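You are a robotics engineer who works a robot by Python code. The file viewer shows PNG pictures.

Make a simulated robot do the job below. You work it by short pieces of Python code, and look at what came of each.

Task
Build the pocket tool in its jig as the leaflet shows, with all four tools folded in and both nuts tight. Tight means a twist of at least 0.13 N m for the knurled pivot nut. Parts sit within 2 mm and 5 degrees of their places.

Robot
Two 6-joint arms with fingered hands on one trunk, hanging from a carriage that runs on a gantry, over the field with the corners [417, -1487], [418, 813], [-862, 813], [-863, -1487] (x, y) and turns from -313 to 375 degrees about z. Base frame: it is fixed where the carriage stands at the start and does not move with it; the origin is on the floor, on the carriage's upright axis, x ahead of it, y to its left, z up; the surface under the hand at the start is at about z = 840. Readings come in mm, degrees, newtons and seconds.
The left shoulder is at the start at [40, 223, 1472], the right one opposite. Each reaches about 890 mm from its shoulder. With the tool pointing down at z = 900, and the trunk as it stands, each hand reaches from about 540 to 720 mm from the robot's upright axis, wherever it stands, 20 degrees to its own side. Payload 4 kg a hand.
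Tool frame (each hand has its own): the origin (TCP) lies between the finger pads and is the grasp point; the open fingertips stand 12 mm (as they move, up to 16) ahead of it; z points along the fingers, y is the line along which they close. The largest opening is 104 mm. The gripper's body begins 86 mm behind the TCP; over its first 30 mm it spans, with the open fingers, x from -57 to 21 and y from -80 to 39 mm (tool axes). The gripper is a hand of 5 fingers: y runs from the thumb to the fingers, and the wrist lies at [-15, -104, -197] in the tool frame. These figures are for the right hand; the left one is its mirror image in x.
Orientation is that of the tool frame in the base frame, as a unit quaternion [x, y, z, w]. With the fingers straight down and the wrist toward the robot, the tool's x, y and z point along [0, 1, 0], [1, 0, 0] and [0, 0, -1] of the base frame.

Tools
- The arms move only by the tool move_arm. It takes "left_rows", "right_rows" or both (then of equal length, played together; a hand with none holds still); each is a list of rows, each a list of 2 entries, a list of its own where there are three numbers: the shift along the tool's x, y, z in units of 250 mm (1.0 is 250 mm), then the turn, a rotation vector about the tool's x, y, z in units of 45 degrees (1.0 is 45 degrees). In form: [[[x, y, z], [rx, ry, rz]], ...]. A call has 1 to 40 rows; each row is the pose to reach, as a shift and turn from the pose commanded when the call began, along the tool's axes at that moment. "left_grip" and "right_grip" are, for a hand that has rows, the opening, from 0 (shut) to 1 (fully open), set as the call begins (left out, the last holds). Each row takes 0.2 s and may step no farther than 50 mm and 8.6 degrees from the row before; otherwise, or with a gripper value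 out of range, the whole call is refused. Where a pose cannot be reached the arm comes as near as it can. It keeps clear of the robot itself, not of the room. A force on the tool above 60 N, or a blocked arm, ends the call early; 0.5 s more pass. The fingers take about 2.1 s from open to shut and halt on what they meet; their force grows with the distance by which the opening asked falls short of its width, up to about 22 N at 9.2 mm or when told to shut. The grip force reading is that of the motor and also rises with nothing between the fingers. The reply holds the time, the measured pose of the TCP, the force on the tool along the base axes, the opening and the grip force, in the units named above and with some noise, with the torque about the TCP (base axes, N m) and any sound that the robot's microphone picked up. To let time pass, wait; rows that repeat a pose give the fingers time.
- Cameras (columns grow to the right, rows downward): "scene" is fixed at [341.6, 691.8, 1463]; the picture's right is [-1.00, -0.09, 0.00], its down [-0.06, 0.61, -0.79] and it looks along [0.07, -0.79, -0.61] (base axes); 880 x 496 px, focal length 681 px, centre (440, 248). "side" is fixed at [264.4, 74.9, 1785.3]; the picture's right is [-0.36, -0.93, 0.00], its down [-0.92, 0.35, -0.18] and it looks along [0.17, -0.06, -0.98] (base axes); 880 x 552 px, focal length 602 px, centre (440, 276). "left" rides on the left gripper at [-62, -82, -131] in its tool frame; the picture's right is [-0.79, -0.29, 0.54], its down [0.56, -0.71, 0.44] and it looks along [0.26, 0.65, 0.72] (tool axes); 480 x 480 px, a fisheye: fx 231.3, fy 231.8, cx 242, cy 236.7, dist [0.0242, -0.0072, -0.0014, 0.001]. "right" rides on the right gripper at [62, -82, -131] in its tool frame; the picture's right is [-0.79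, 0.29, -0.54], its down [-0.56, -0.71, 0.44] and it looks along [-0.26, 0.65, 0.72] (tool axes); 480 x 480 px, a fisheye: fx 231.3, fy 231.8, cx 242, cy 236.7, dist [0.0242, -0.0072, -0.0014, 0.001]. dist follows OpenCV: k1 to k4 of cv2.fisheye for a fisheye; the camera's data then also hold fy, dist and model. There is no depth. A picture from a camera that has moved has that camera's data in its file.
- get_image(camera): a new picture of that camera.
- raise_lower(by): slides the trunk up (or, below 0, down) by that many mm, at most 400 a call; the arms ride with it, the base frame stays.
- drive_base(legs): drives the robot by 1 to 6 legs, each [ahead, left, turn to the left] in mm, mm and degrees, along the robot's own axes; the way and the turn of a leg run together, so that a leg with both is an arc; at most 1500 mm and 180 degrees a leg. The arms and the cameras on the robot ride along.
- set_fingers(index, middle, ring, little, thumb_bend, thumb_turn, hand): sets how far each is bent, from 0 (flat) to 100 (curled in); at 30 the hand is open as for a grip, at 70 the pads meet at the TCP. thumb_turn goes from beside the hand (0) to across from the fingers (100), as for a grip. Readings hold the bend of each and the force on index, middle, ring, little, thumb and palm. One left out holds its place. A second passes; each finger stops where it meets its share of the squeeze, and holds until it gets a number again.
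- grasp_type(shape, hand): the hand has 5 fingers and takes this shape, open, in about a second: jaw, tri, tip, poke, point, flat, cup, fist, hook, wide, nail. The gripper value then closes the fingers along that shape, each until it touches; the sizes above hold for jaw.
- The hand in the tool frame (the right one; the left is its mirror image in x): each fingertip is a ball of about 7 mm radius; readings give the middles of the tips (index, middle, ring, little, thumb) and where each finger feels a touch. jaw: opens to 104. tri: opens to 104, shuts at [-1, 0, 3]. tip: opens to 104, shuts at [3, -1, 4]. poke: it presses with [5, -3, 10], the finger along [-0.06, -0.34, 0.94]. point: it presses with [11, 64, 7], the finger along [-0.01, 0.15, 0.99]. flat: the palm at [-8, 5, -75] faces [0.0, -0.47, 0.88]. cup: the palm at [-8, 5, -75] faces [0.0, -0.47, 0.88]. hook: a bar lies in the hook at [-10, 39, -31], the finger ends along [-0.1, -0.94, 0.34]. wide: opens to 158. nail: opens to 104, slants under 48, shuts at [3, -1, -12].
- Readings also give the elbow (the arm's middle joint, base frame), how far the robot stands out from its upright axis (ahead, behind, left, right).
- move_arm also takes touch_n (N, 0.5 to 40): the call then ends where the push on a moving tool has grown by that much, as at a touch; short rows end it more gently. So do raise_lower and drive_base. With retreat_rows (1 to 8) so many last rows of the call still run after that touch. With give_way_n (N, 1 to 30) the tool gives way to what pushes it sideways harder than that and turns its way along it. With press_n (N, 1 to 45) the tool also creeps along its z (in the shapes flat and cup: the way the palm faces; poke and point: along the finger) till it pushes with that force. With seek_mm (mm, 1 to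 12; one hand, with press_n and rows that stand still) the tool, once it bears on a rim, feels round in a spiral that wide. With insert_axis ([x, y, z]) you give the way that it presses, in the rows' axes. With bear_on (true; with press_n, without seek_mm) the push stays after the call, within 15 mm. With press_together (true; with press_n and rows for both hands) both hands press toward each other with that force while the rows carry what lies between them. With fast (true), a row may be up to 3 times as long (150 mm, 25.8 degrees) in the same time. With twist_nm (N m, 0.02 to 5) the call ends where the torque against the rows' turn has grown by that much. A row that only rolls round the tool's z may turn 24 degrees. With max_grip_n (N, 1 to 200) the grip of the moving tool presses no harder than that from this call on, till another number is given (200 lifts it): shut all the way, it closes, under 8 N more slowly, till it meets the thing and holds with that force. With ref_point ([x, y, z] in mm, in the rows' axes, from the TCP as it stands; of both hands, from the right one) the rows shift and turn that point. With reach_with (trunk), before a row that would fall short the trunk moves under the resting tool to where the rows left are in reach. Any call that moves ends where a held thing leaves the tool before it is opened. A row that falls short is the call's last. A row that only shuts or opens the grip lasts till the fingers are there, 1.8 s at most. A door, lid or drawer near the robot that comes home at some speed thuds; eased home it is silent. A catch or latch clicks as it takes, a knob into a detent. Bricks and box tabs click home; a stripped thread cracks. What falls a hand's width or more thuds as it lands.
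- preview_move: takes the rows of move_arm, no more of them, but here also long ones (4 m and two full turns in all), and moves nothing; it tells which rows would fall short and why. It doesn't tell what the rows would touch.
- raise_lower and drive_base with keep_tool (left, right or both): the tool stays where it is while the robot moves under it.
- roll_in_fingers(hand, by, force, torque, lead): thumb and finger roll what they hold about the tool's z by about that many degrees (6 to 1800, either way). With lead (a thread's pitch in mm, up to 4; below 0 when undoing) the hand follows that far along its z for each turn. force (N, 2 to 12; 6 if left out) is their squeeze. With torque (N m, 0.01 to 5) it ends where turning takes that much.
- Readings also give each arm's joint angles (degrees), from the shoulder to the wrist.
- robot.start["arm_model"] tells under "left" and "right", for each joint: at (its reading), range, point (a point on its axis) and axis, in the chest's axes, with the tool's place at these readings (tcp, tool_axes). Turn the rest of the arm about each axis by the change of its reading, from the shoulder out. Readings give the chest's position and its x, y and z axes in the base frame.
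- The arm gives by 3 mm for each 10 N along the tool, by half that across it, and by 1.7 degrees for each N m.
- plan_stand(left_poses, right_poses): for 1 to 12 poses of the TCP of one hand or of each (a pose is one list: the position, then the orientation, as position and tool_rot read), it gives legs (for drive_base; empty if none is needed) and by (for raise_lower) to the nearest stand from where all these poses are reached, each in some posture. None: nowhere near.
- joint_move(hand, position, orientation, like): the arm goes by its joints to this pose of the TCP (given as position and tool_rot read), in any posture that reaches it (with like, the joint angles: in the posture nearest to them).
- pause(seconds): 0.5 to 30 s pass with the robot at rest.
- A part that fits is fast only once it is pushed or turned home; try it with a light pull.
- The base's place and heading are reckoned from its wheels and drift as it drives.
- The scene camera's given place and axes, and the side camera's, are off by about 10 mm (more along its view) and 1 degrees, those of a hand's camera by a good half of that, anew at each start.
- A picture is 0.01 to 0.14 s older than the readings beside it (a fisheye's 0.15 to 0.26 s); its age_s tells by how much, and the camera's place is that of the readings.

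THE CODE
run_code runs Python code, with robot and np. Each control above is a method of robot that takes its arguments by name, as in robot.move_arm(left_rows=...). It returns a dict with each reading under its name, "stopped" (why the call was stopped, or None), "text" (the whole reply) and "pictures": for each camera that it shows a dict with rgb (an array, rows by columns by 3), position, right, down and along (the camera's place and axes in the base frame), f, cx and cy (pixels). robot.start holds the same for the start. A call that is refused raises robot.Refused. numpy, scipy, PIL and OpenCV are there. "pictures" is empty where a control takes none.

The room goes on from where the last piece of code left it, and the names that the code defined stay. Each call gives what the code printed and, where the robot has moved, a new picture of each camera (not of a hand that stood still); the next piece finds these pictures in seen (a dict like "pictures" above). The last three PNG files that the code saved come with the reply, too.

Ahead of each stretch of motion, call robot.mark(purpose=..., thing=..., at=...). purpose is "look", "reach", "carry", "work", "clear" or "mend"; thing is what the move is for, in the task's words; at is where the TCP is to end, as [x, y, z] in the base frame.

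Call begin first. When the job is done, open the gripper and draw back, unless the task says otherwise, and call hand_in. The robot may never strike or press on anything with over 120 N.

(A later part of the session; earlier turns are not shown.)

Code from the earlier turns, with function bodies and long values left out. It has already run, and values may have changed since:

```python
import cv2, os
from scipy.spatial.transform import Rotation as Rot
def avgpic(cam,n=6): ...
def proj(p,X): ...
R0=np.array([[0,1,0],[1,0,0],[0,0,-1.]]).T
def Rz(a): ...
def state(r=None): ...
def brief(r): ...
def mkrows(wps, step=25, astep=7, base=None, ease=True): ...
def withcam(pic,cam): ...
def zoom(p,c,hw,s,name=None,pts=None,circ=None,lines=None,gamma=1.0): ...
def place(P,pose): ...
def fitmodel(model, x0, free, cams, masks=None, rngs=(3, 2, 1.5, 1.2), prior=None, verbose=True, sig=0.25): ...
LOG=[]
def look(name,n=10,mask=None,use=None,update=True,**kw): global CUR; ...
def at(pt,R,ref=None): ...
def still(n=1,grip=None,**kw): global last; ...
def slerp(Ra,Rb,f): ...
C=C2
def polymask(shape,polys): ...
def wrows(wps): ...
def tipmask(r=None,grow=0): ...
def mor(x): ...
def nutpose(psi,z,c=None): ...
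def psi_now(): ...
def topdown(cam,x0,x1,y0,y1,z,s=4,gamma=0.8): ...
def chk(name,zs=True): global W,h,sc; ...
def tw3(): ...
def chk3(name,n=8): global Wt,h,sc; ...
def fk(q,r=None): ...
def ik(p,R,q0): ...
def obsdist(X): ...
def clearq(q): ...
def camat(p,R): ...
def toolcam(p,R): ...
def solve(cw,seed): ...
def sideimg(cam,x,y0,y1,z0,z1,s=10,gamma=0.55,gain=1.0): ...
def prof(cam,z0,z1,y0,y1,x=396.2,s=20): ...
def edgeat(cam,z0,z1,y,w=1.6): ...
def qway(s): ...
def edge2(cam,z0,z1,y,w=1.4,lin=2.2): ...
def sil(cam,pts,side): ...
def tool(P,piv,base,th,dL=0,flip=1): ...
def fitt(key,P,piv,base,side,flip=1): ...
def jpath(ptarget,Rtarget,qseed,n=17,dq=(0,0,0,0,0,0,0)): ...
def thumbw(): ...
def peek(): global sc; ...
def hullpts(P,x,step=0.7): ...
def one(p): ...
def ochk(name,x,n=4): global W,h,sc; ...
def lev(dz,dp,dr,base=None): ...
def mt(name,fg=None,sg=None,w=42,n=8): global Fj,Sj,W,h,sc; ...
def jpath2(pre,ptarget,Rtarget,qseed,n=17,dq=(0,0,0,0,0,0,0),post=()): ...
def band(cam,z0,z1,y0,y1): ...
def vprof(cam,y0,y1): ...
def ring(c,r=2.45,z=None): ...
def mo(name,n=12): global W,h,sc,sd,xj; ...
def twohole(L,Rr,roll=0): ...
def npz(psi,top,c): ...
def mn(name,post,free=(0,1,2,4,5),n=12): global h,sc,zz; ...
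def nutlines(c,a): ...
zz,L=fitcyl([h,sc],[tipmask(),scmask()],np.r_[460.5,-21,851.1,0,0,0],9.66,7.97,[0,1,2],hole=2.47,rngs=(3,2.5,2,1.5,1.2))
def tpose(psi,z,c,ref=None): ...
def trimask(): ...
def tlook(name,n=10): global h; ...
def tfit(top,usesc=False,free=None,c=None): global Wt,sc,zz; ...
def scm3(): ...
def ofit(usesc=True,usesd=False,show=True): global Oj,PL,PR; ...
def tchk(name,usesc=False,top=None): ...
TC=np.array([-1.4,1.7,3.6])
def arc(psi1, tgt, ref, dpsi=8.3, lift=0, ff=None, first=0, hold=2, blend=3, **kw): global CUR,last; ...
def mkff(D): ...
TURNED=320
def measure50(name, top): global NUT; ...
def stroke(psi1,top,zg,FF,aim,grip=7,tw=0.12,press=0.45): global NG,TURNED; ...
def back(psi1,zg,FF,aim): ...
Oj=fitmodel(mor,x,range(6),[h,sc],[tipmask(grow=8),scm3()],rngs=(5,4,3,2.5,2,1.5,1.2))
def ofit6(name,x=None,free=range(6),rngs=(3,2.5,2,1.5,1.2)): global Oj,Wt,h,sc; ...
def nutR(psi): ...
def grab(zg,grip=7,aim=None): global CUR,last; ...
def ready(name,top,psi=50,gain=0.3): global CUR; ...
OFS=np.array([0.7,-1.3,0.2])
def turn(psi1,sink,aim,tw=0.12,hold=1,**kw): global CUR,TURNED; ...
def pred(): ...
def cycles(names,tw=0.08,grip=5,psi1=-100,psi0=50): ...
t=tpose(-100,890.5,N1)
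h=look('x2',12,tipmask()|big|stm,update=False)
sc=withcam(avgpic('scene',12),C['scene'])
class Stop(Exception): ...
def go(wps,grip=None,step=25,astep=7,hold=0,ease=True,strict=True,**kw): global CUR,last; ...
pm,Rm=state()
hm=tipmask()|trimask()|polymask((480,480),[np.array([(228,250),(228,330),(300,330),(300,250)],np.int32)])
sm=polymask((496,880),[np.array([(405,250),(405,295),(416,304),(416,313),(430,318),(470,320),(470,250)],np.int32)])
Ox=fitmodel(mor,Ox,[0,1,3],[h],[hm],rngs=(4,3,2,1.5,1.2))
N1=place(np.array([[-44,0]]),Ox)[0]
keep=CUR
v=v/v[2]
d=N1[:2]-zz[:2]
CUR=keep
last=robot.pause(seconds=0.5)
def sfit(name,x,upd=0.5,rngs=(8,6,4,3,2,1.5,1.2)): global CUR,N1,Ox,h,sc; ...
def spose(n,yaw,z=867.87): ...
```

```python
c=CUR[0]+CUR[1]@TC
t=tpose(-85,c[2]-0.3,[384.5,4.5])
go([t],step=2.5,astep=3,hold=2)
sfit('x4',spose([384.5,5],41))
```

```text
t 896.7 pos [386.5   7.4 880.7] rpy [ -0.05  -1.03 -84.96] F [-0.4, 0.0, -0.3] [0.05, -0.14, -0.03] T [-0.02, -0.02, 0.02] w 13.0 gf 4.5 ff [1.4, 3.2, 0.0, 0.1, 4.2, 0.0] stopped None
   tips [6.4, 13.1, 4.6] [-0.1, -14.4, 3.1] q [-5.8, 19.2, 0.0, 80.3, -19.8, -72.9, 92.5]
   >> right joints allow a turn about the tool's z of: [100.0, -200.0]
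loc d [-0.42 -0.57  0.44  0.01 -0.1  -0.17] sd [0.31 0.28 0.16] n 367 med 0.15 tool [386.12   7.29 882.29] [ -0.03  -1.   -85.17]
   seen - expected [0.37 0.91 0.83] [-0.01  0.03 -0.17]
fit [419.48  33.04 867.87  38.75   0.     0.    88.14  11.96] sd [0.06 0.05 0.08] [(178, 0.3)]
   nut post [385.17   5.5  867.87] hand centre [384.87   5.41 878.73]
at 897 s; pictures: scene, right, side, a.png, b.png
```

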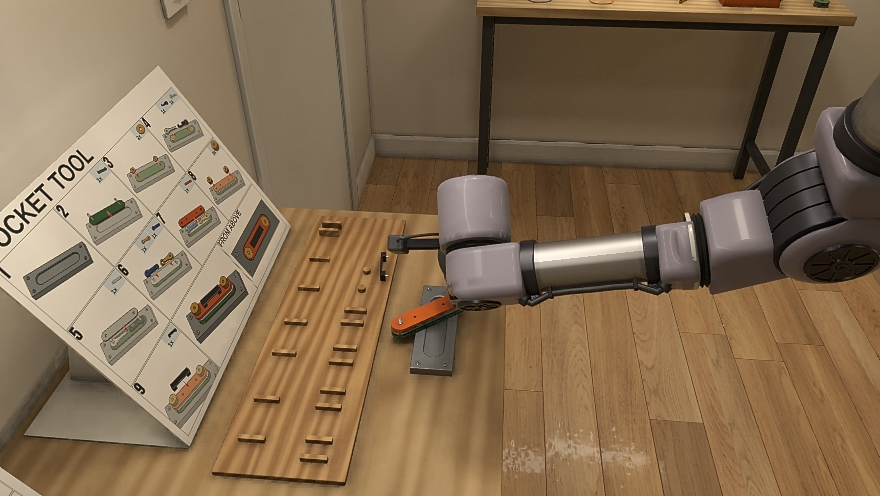

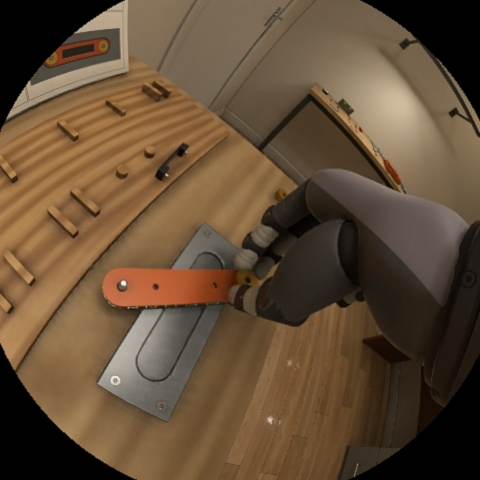

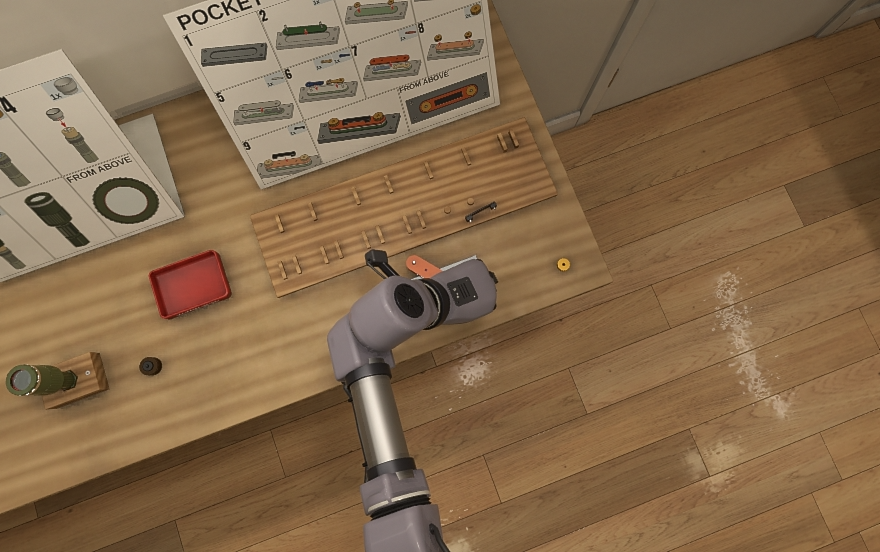

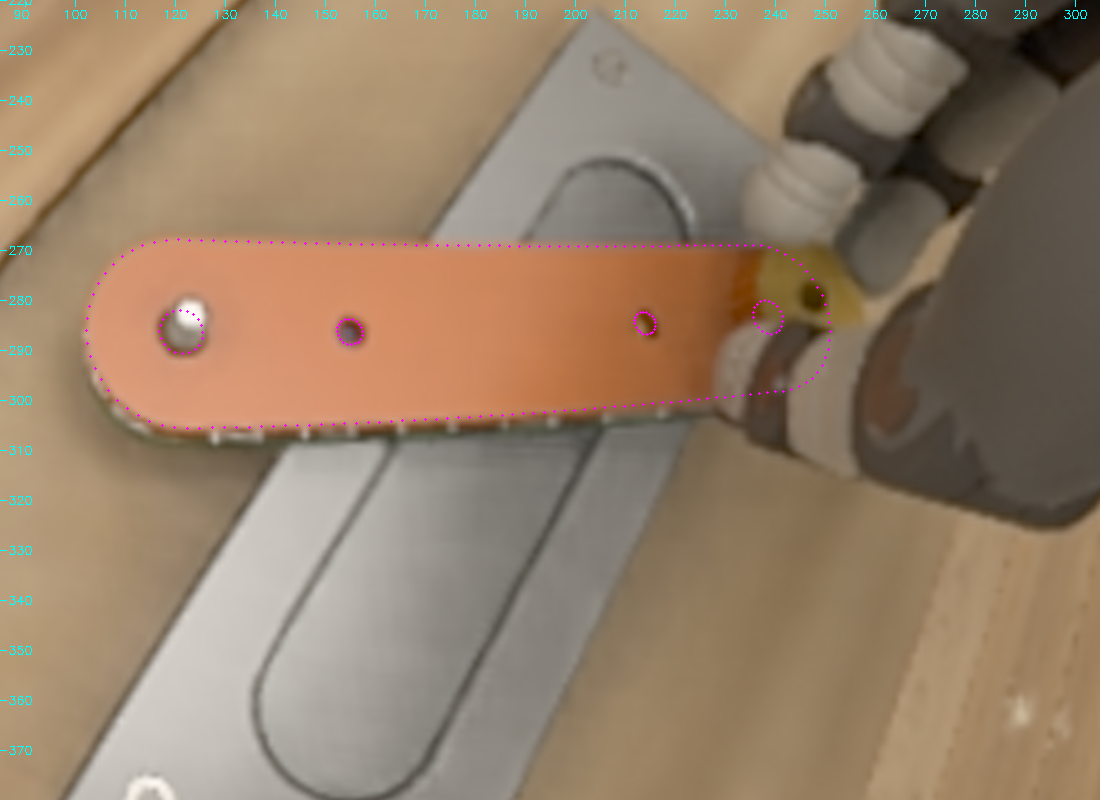

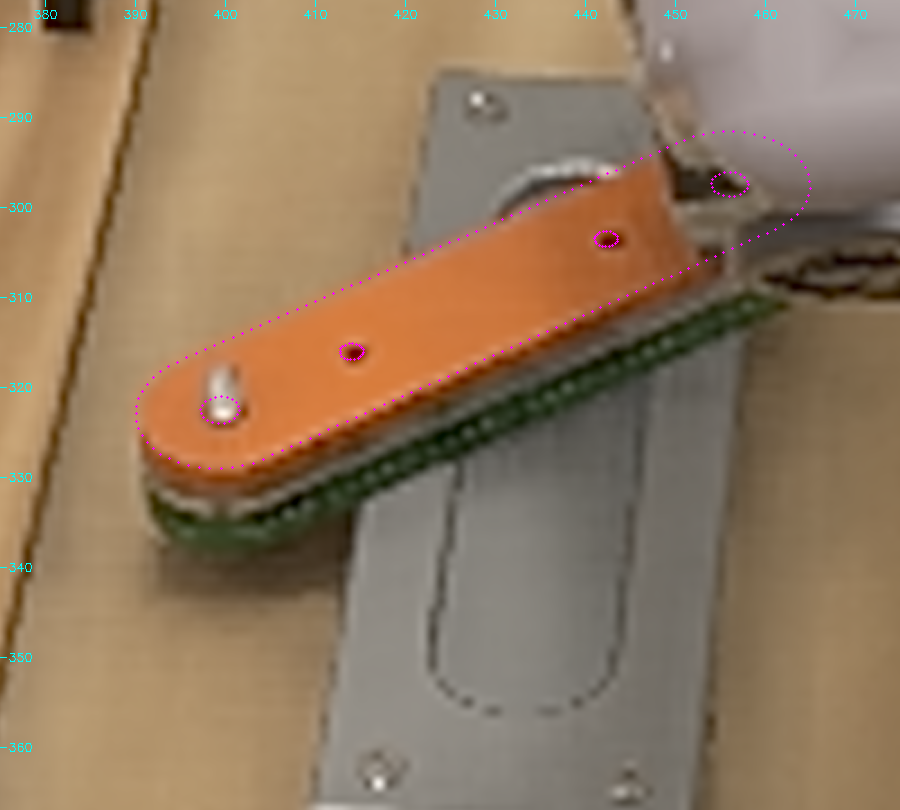

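```python
c=CUR[0]+CUR[1]@TC
robot.mark(purpose="mend",thing="pocket tool stack, turn it back over the pocket",at=[404,-3,881])
go([tpose(-66,c[2],[393,-2.0]),tpose(-44,c[2],[404,-4.5])],step=2.5,astep=3.5,hold=2)
sfit('x5',spose([404,-4],74),rngs=(12,9,6,4,3,2,1.5,1.2))
```

```text
t 899.8 pos [403.9  -3.7 882.1] rpy [ -0.15  -0.93 -43.69] F [0.2, -0.1, 0.0] [0.08, -0.23, 0.22] T [0.01, -0.02, -0.01] w 13.0 gf 4.9 ff [1.8, 3.8, 0.0, 0.0, 4.8, 0.0] stopped None
   tips [6.9, 11.8, 4.0] [-0.1, -14.4, 3.1] q [-13.5, 27.6, 0.0, 84.1, -5.5, -45.8, 58.8]
   >> right joints allow a turn about the tool's z of: [140.0, -130.0]
loc d [ 0.27 -0.4   0.29  0.11 -0.05 -0.14] sd [0.3  0.34 0.2 ] n 341 med 0.16 tool [403.69  -2.5  881.64] [ -0.14  -0.94 -43.99]
   seen - expected [-0.02 -0.23  0.11] [-0.06  0.14  0.01]
fit [412.61  38.22 867.87  78.11   0.     0.    88.14  11.96] sd [0.04 0.06 0.08] [(175, 0.22)]
   nut post [403.54  -4.84 867.87] hand centre [403.98  -4.73 878.08]
at 900 s; pictures: scene, right, side, a.png, b.png
```

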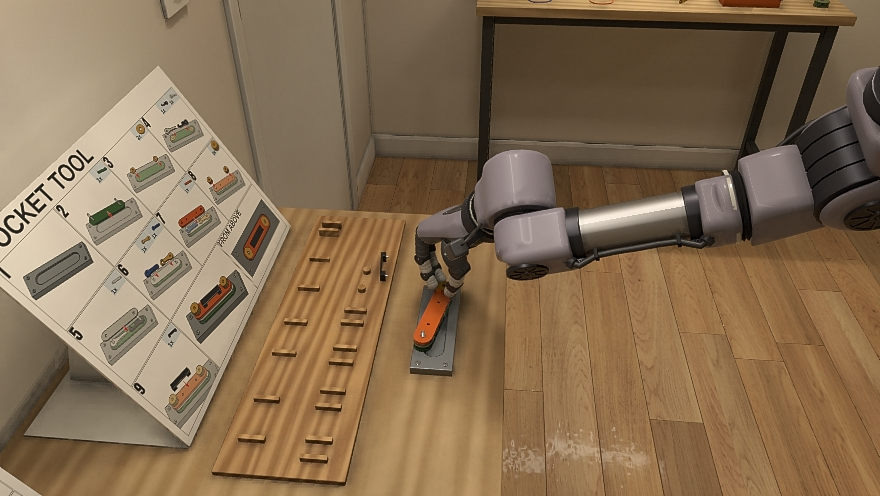

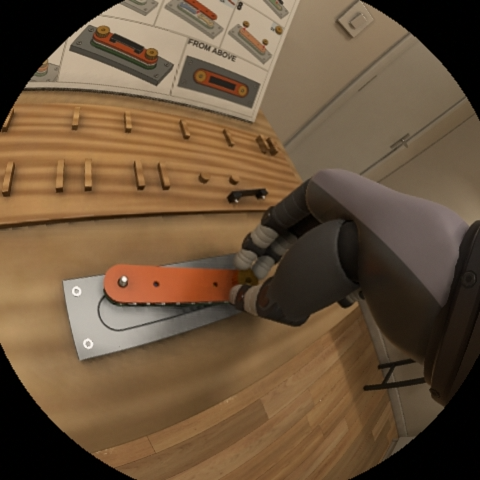

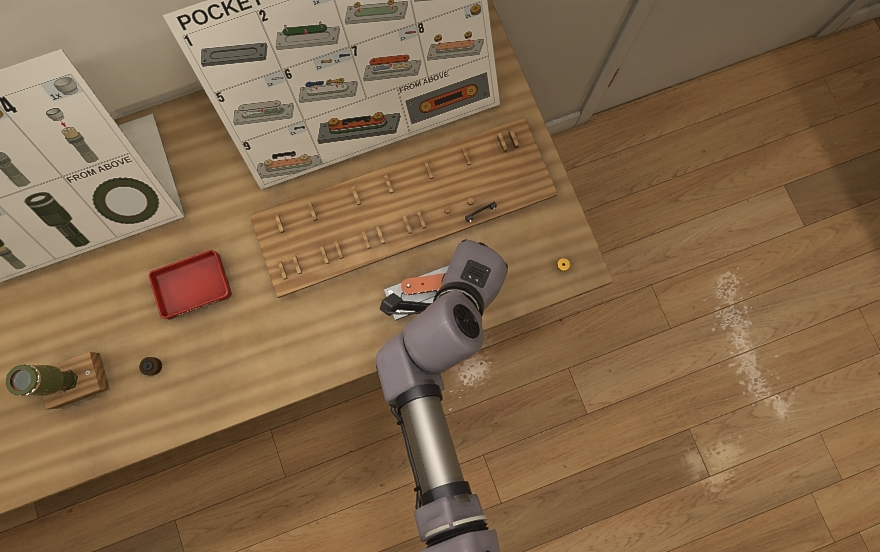

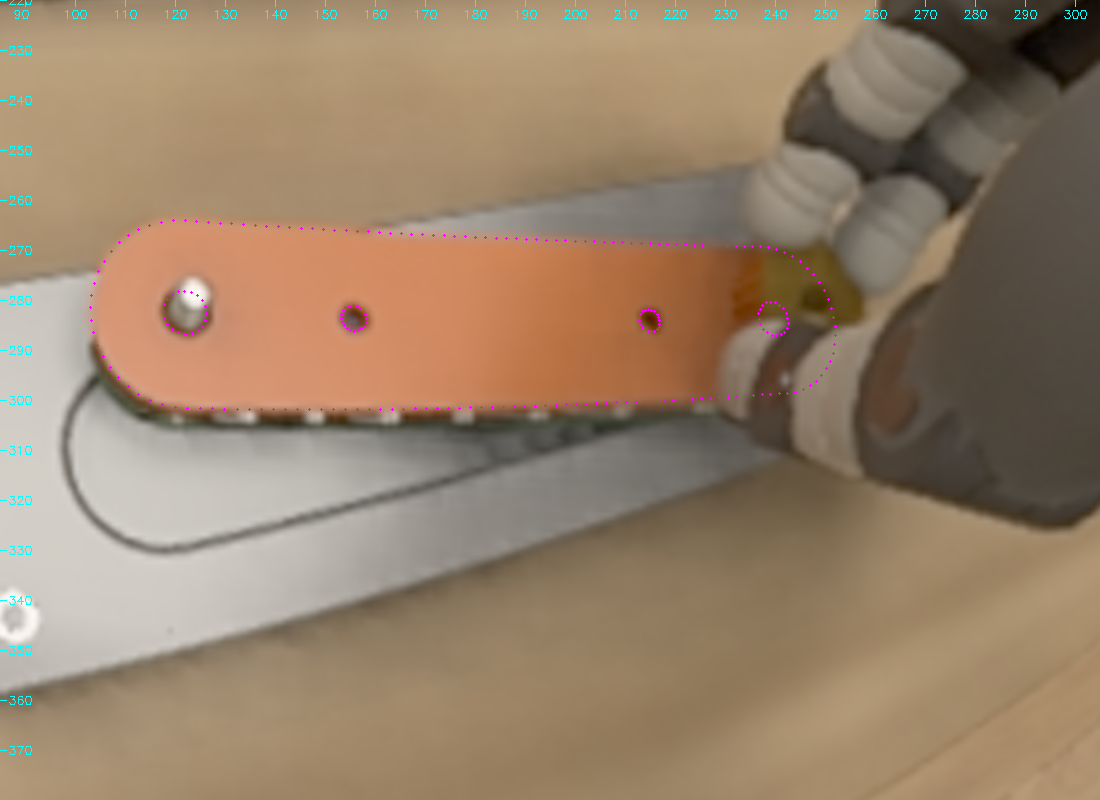

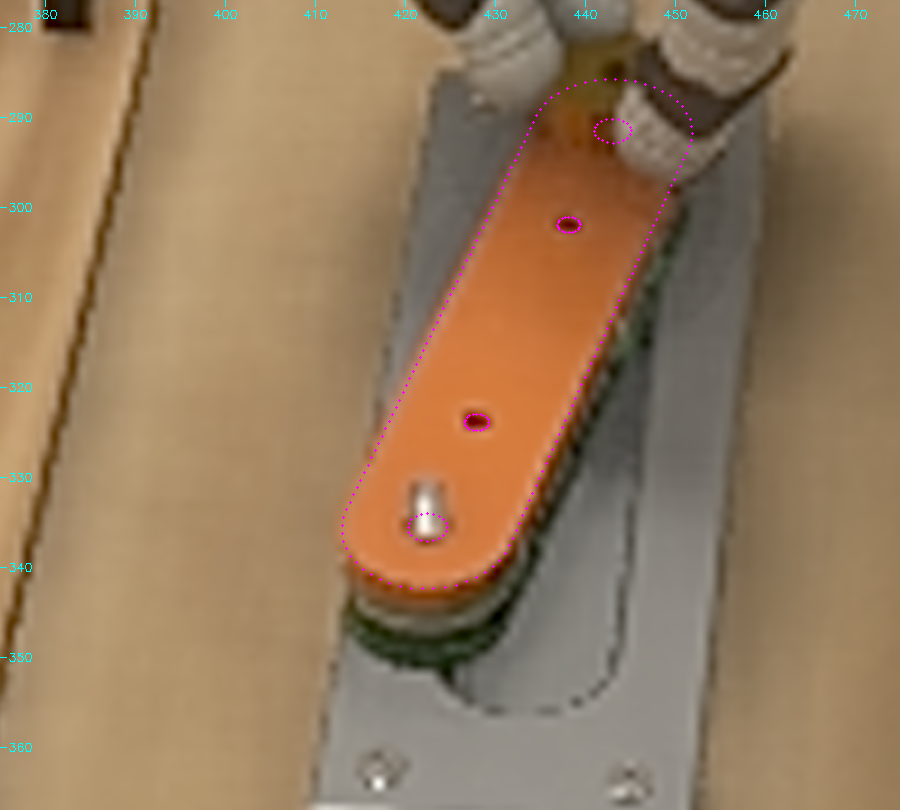

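```python
c=CUR[0]+CUR[1]@TC
robot.mark(purpose="mend",thing="pocket tool stack, into the jig's pocket",at=[408,0,878.5])
go([tpose(-30.5,c[2],[c[0]+4.4,c[1]+2.7]),tpose(-29.5,c[2]-2.0,[c[0]+4.4,c[1]+2.7])],step=1.5,astep=3,hold=2)
ofit6('x6',spose([408,-2.1],89.5,865.8),rngs=(5,4,3,2,1.5,1.2))
zoom(h,(195,300),(110,80),5,'c.png',gamma=0.6,lines=[place(mor(Oj)[0],Oj)])
```

```text
t 901.7 pos [408.1  -0.5 880.6] rpy [ -0.08  -1.28 -29.74] F [1.1, 2.2, 2.3] [0.35, 1.99, 1.54] T [-0.02, -0.01, -0.05] w 13.1 gf 4.9 ff [2.4, 3.0, 0.0, 0.0, 5.5, 0.0] stopped None
   tips [6.9, 11.8, 4.0] [-0.1, -14.4, 3.1] q [-15.0, 30.5, 0.0, 84.4, 4.9, -37.9, 42.5]
   >> right joints allow a turn about the tool's z of: [150.0, -120.0]
loc d [ 0.61  0.32 -0.08 -0.01 -0.04  0.02] sd [0.34 0.3  0.21] n 399 med 0.19 tool [407.63  -0.32 880.03] [ -0.1   -1.14 -29.64]
   seen - expected [-0.14  0.13  0.28] [-0.16 -0.07 -0.15]
fit [407.44  41.93 866.43  90.83  -0.93   0.    88.14  11.96] sd [0.05 0.09 0.17 0.09 0.21 0.58] [(178, 0.22), (183, 0.21)]
   holes [[408.1, -2.1, 867.1], [406.8, 85.9, 865.7]]
   tips [[422.2, -0.7, 876.3], [415.4, -17.0, 876.4], [396.0, 6.2, 876.7]] local [[-43.0, -14.2, 9.1], [-59.1, -7.1, 9.0], [-35.7, 12.0, 9.7]]
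at 902 s; pictures: scene, right, side, a.png, b.png, c.png
```

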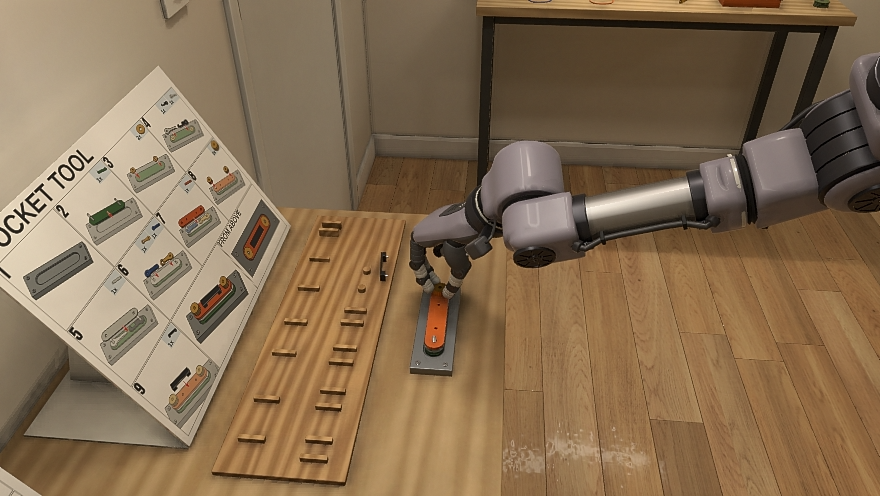

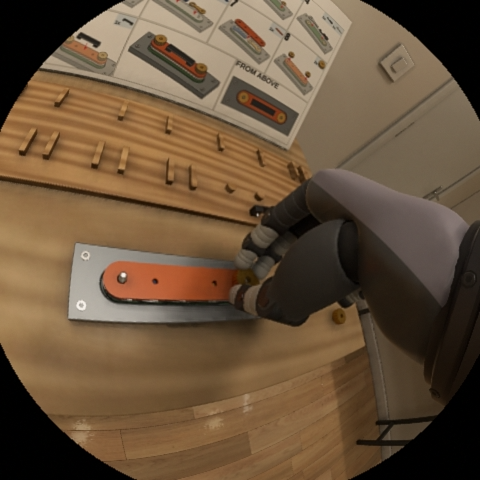

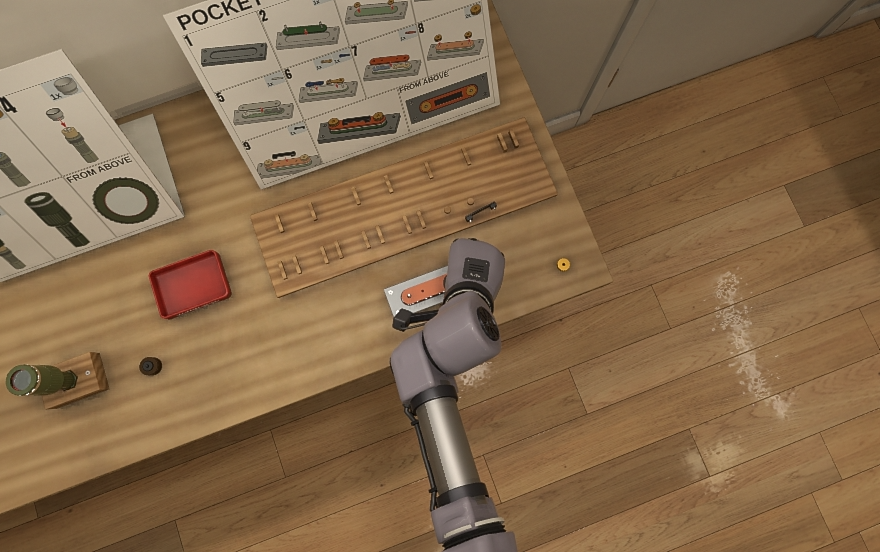

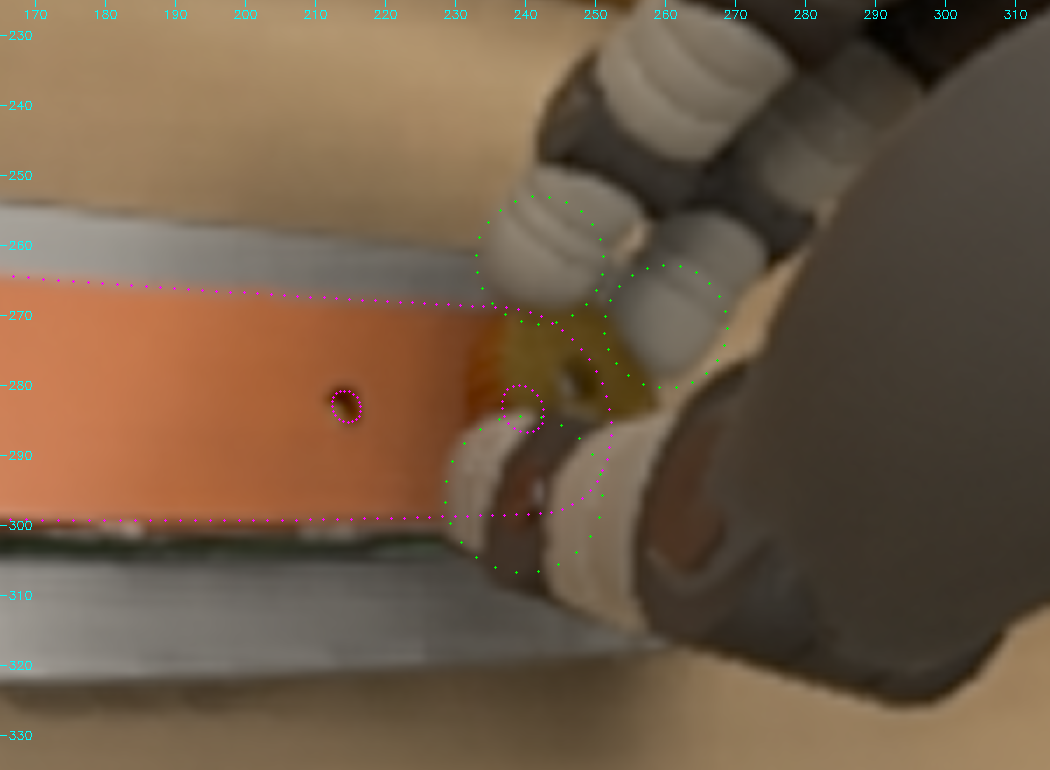

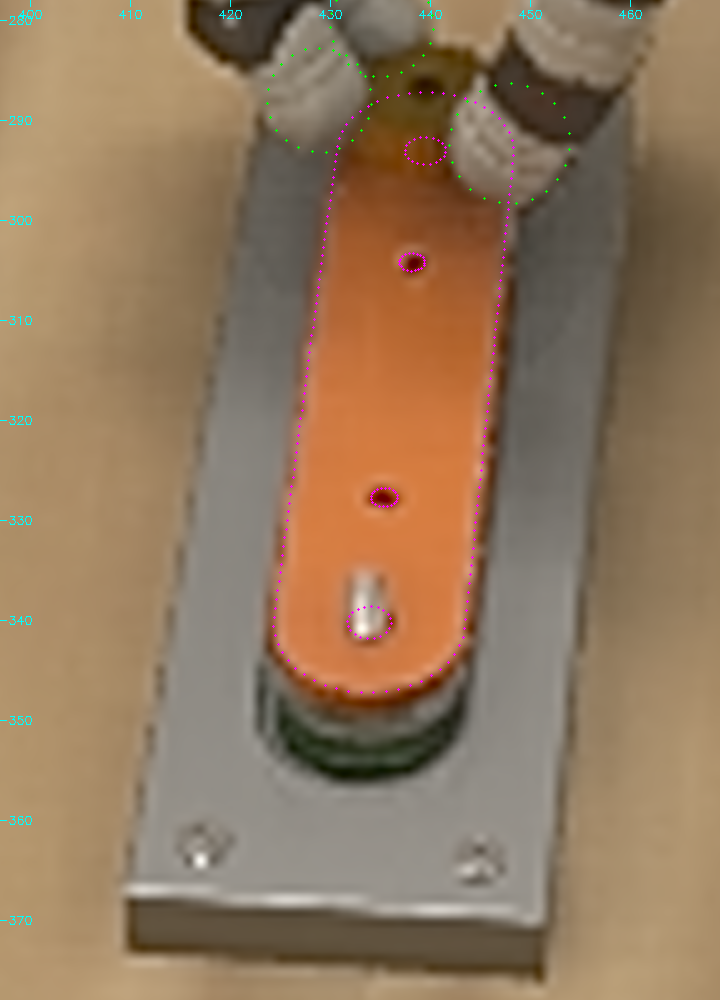

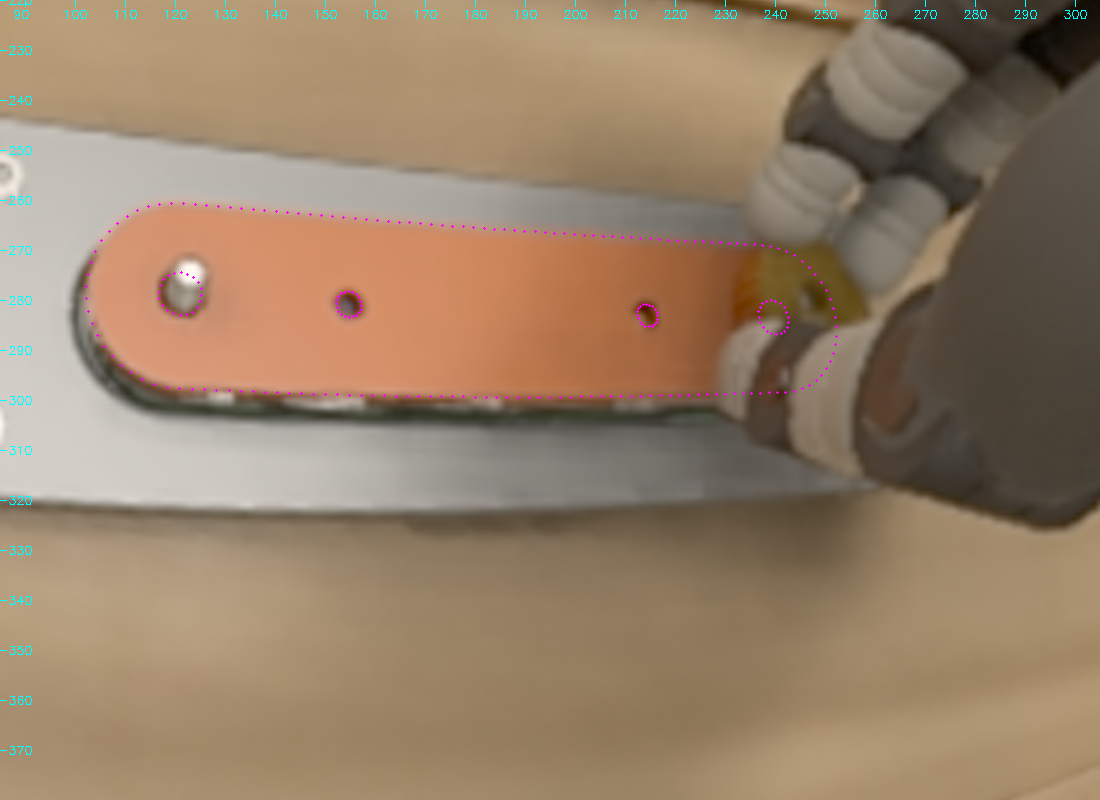

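```python
c=CUR[0]+CUR[1]@TC
go([tpose(-31,c[2],[c[0]-0.2,c[1]+1.2]),tpose(-31.5,c[2]-1.6,[c[0]-0.2,c[1]+1.3])],step=1.0,astep=3,hold=2,ease=False)
ofit6('x7',spose([407.8,-1.3],90.3,865.3),rngs=(4,3,2,1.5,1.2))
```

```text
t 902.8 pos [405.9   1.  877.7] rpy [  0.15  -1.14 -31.18] F [0.1, -0.2, 1.4] [-0.34, -0.25, 1.4] T [0.01, 0.0, -0.02] w 13.1 gf 5.5 ff [2.1, 3.5, 0.1, 0.1, 5.2, 0.0] stopped None
   tips [6.9, 11.8, 4.0] [-0.1, -14.4, 3.1] q [-14.6, 29.8, 0.0, 84.0, 3.8, -38.5, 43.9]
   >> right joints allow a turn about the tool's z of: [150.0, -120.0]
loc d [ 0.31  0.37  0.68 -0.03 -0.03 -0.01] sd [0.32 0.29 0.2 ] n 400 med 0.23 tool [407.24   0.83 878.37] [ -0.04  -1.1  -31.07]
   seen - expected [-0.27 -0.17 -0.07] [-0.09 -0.06  0.43]
fit [407.19  42.53 865.26  90.52   0.17  -0.99  88.14  11.96] sd [0.05 0.08 0.15 0.08 0.19 0.61] [(178, 0.18), (182, 0.12)]
   holes [[407.6, -1.5, 865.1], [406.8, 86.5, 865.4]]
   tips [[421.8, 0.1, 874.6], [414.6, -16.0, 874.7], [395.8, 7.6, 875.0]] local [[-42.5, -14.4, 9.2], [-58.6, -7.0, 9.5], [-34.8, 11.6, 10.1]]
at 903 s; pictures: scene, side, a.png, b.png
```

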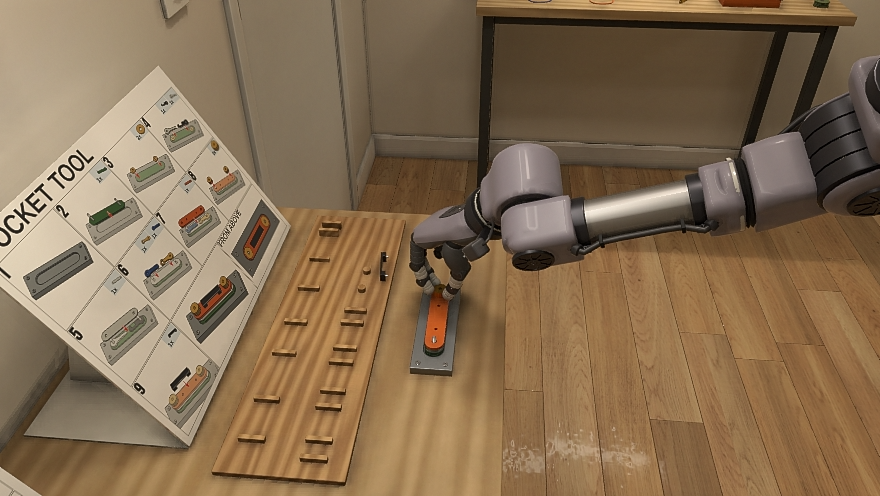

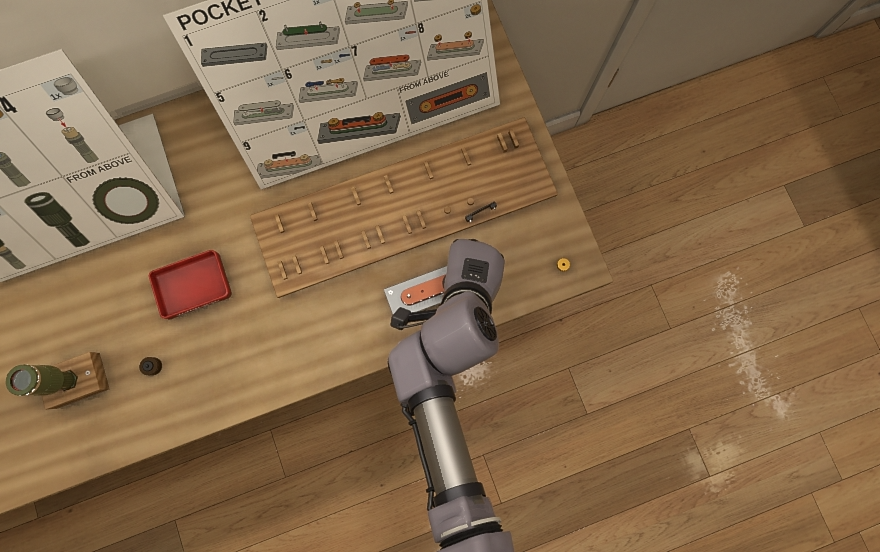

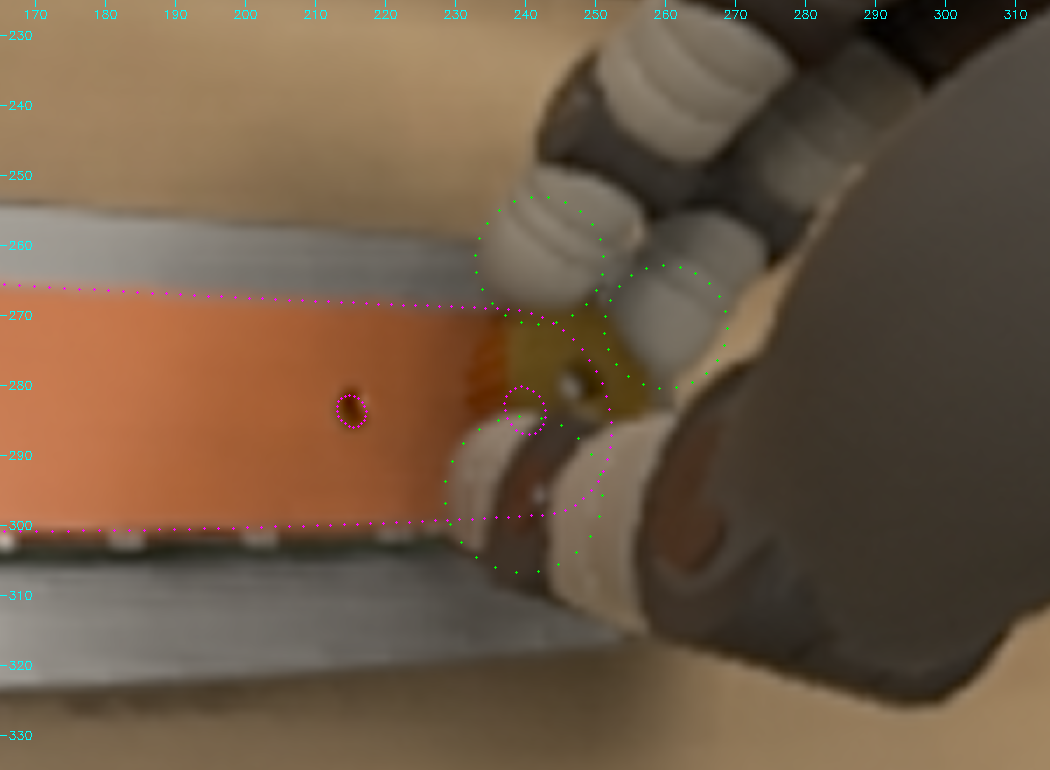

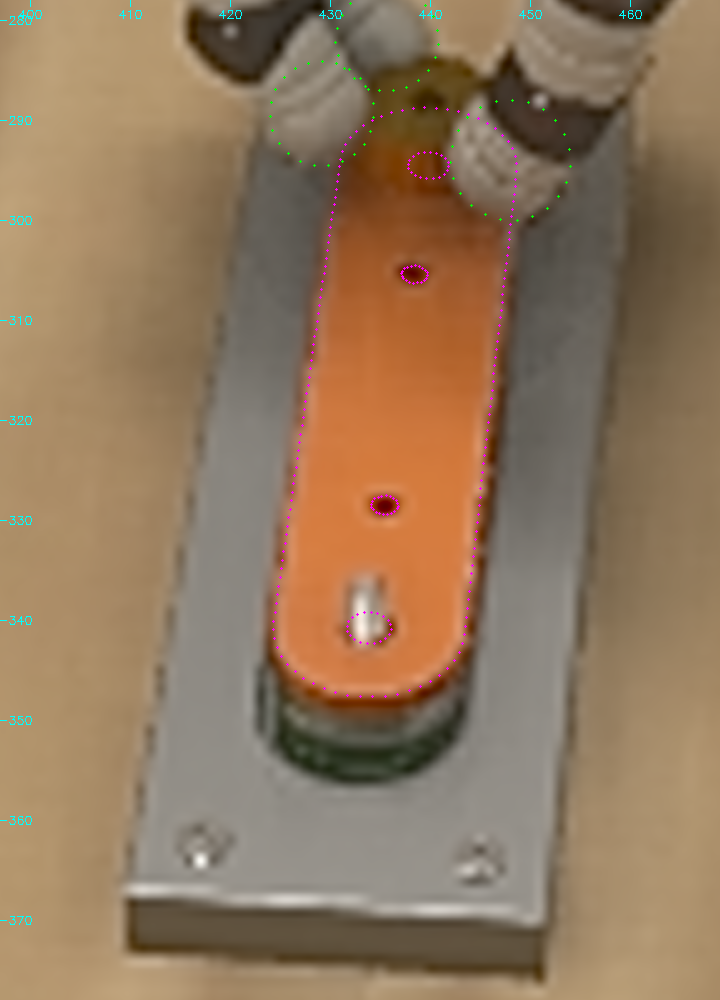

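```python
robot.mark(purpose="work",thing="knurled pivot nut on the right post, tighten",at=[407.5,1,878])
still(4,grip=0.0,max_grip_n=11,press_n=4)
print(last['right_fingertips'])
ofit6('t1',Oj,rngs=(2.5,2,1.5,1.2))
```

```text
t 903.8 pos [406.4   0.6 877.3] rpy [ -0.07  -1.28 -31.02] F [-0.2, 0.0, 3.8] [-0.23, 0.19, 3.4] T [-0.01, -0.01, 0.03] w 12.0 gf 10.8 ff [5.0, 6.9, 0.0, 0.0, 10.6, 0.0] stopped None
   tips [6.9, 11.8, 4.0] [0.0, -13.5, 3.1] q [-14.5, 29.8, 0.0, 83.8, 3.7, -38.3, 43.8]
   >> right joints allow a turn about the tool's z of: [150.0, -120.0]
   touch [[3.5, 8.4, 4.1], [-7.0, 9.3, 3.8], None, None, [-1.2, -8.3, 2.7]]
[[6.9, 11.8, 4.0], [-10.6, 13.9, 4.0], [-27.1, -4.2, -65.5], [-43.4, -7.0, -70.1], [0.0, -13.5, 3.1]]
loc d [ 0.22  0.36  0.98 -0.02 -0.02 -0.02] sd [0.32 0.3  0.2 ] n 400 med 0.21 tool [407.9    0.37 877.68] [ -0.05  -1.14 -31.04]
   seen - expected [ 0.67 -0.46 -0.69] [-0.03 -0.03  0.03]
fit [407.68  42.1  865.22  91.04   0.23  -0.77  88.14  11.96] sd [0.05 0.08 0.15 0.08 0.19 0.61] [(175, 0.18), (182, 0.15)]
   holes [[408.5, -1.9, 865.0], [406.9, 86.1, 865.4]]
   tips [[422.5, -0.4, 873.9], [415.3, -16.4, 874.0], [397.2, 6.8, 874.3]] local [[-42.7, -14.2, 8.7], [-58.6, -6.6, 8.9], [-35.1, 10.9, 9.4]]
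at 904 s; pictures: scene, side, a.png, b.png
```

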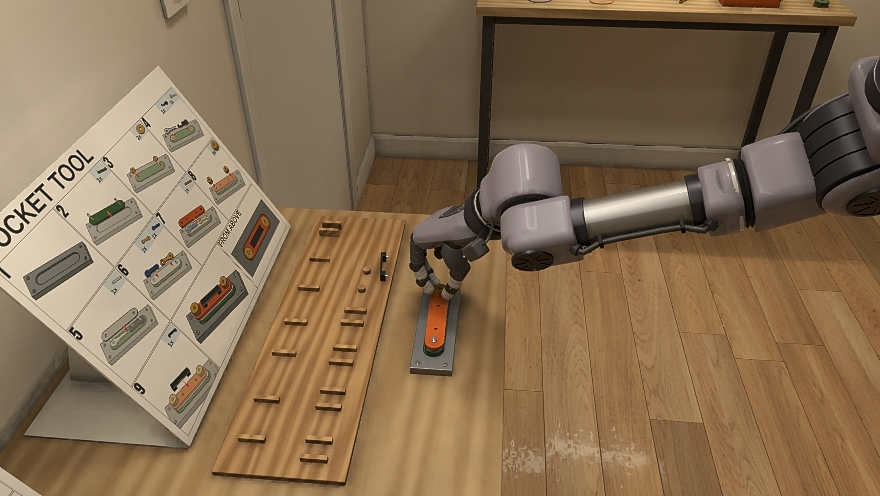

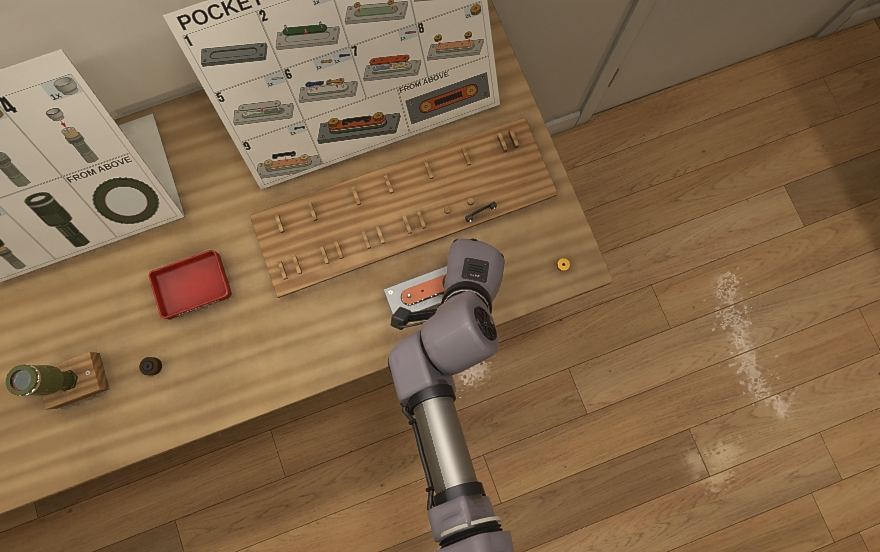

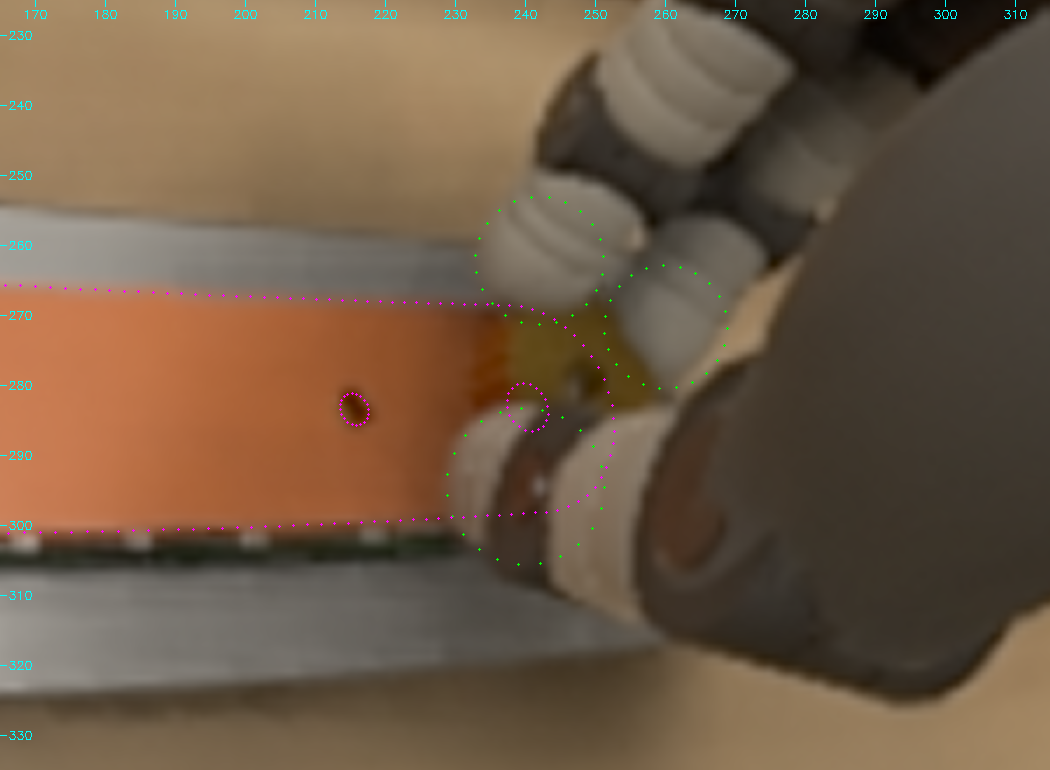

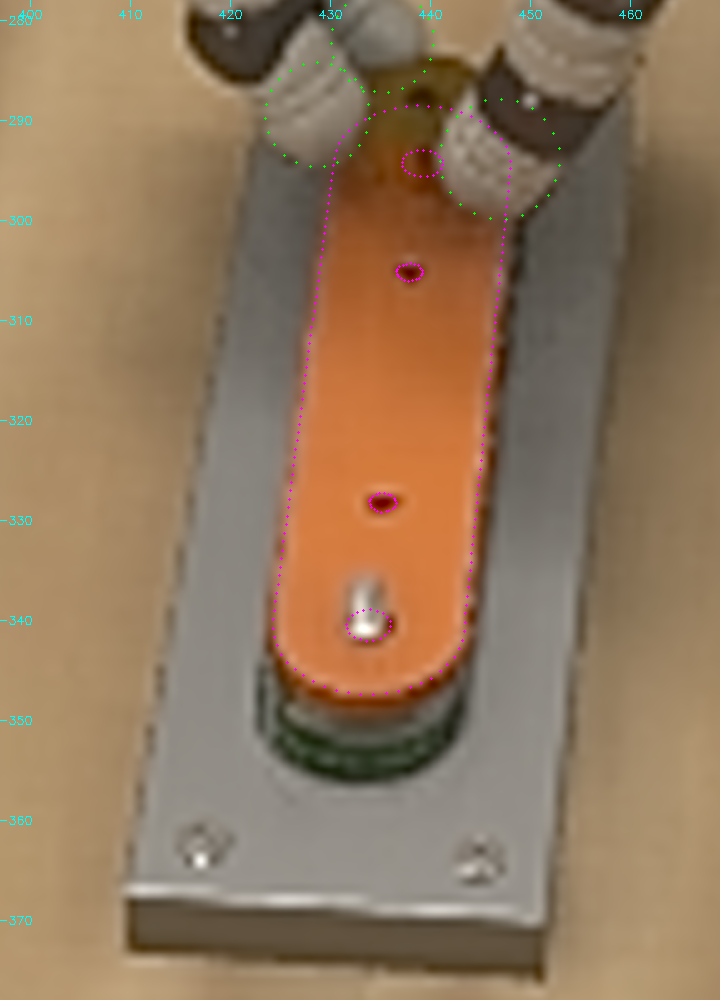

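```python
def tight(dpsi,post,tw=0.18,press=3.5,bias=(0,0),rate=2.5,dz=0):
    global CUR,TURNED
    ps=psi_now(); g=np.r_[post[:2],875.0]; ref=CUR[1].T@(g-CUR[0]); print('   ref',ref)
    n=int(np.ceil(abs(dpsi)/rate)); wps=[]
    for k in range(1,n+1):
        f=k/n; R=Rz(dpsi*f)@CUR[1]; wps.append(at(g+np.r_[np.array(bias)*min(1,2*f),dz*min(1,2*f)],R,ref=ref))
    kw=dict(twist_nm=tw)
    if press: kw['press_n']=press
    globals()['last']=robot.move_arm(right_rows=wrows(wps+[wps[-1]]*2),**kw); brief(last)
    pm,Rm=state(); ps1=Rot.from_matrix(Rm@R0.T).as_euler('ZYX',degrees=True)[0]
    CUR=[pm+OFS,Rm] if last['stopped'] else [wps[-1][0],wps[-1][1]]
    print('   ',last['right_fingertips'],last.get('right_touch'))
tight(-18,[408.4,-1.9],bias=(0.2,0.7))
ofit6('t2',Oj,rngs=(4,3,2,1.5,1.2))
```

```text
ref [-1.69  1.54  2.71]
t 906.3 pos [407.8   1.8 875.9] rpy [  0.23  -0.7  -49.14] F [0.1, -0.3, 1.2] [-2.38, 0.59, 3.36] T [0.01, -0.03, -0.01] w 7.9 gf 11.1 ff [5.2, 5.7, 0.0, 0.1, 8.1, 0.0] stopped None
   tips [6.0, 8.8, 3.7] [0.2, -9.4, 1.9] q [-11.4, 25.4, 0.0, 82.3, -8.8, -48.7, 63.4]
   >> right joints allow a turn about the tool's z of: [130.0, -130.0]
    [[6.0, 8.8, 3.7], [-10.5, 9.7, 3.3], [-27.1, -4.2, -65.5], [-43.4, -7.0, -70.1], [0.2, -9.4, 1.9]] [[4.8, 8.3, 3.2], [-9.7, 8.6, 4.1], None, None, [0.1, -7.3, 2.3]]
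loc d [-0.01  0.36  0.87 -0.03 -0.09 -0.05] sd [0.27 0.27 0.17] n 401 med 0.20 tool [407.2    1.8  877.44] [  0.07  -0.76 -49.24]
   seen - expected [-1.63  0.69 -0.24] [ 0.37  0.16 -0.19]
fit [408.76  42.54 865.97  89.81   0.01  -1.97  88.14  11.96] sd [0.04 0.09 0.17 0.07 0.2  1.52] [(177, 0.18), (183, 0.3)]
   holes [[408.6, -1.5, 866.0], [408.9, 86.5, 866.0]]
   tips [[418.2, -1.7, 873.9], [406.3, -13.2, 874.3], [401.9, 8.3, 875.4]] local [[-44.2, -9.8, 7.6], [-55.7, 2.0, 8.4], [-34.3, 6.4, 9.7]]
at 906 s; pictures: scene, right, side, a.png, b.png
```

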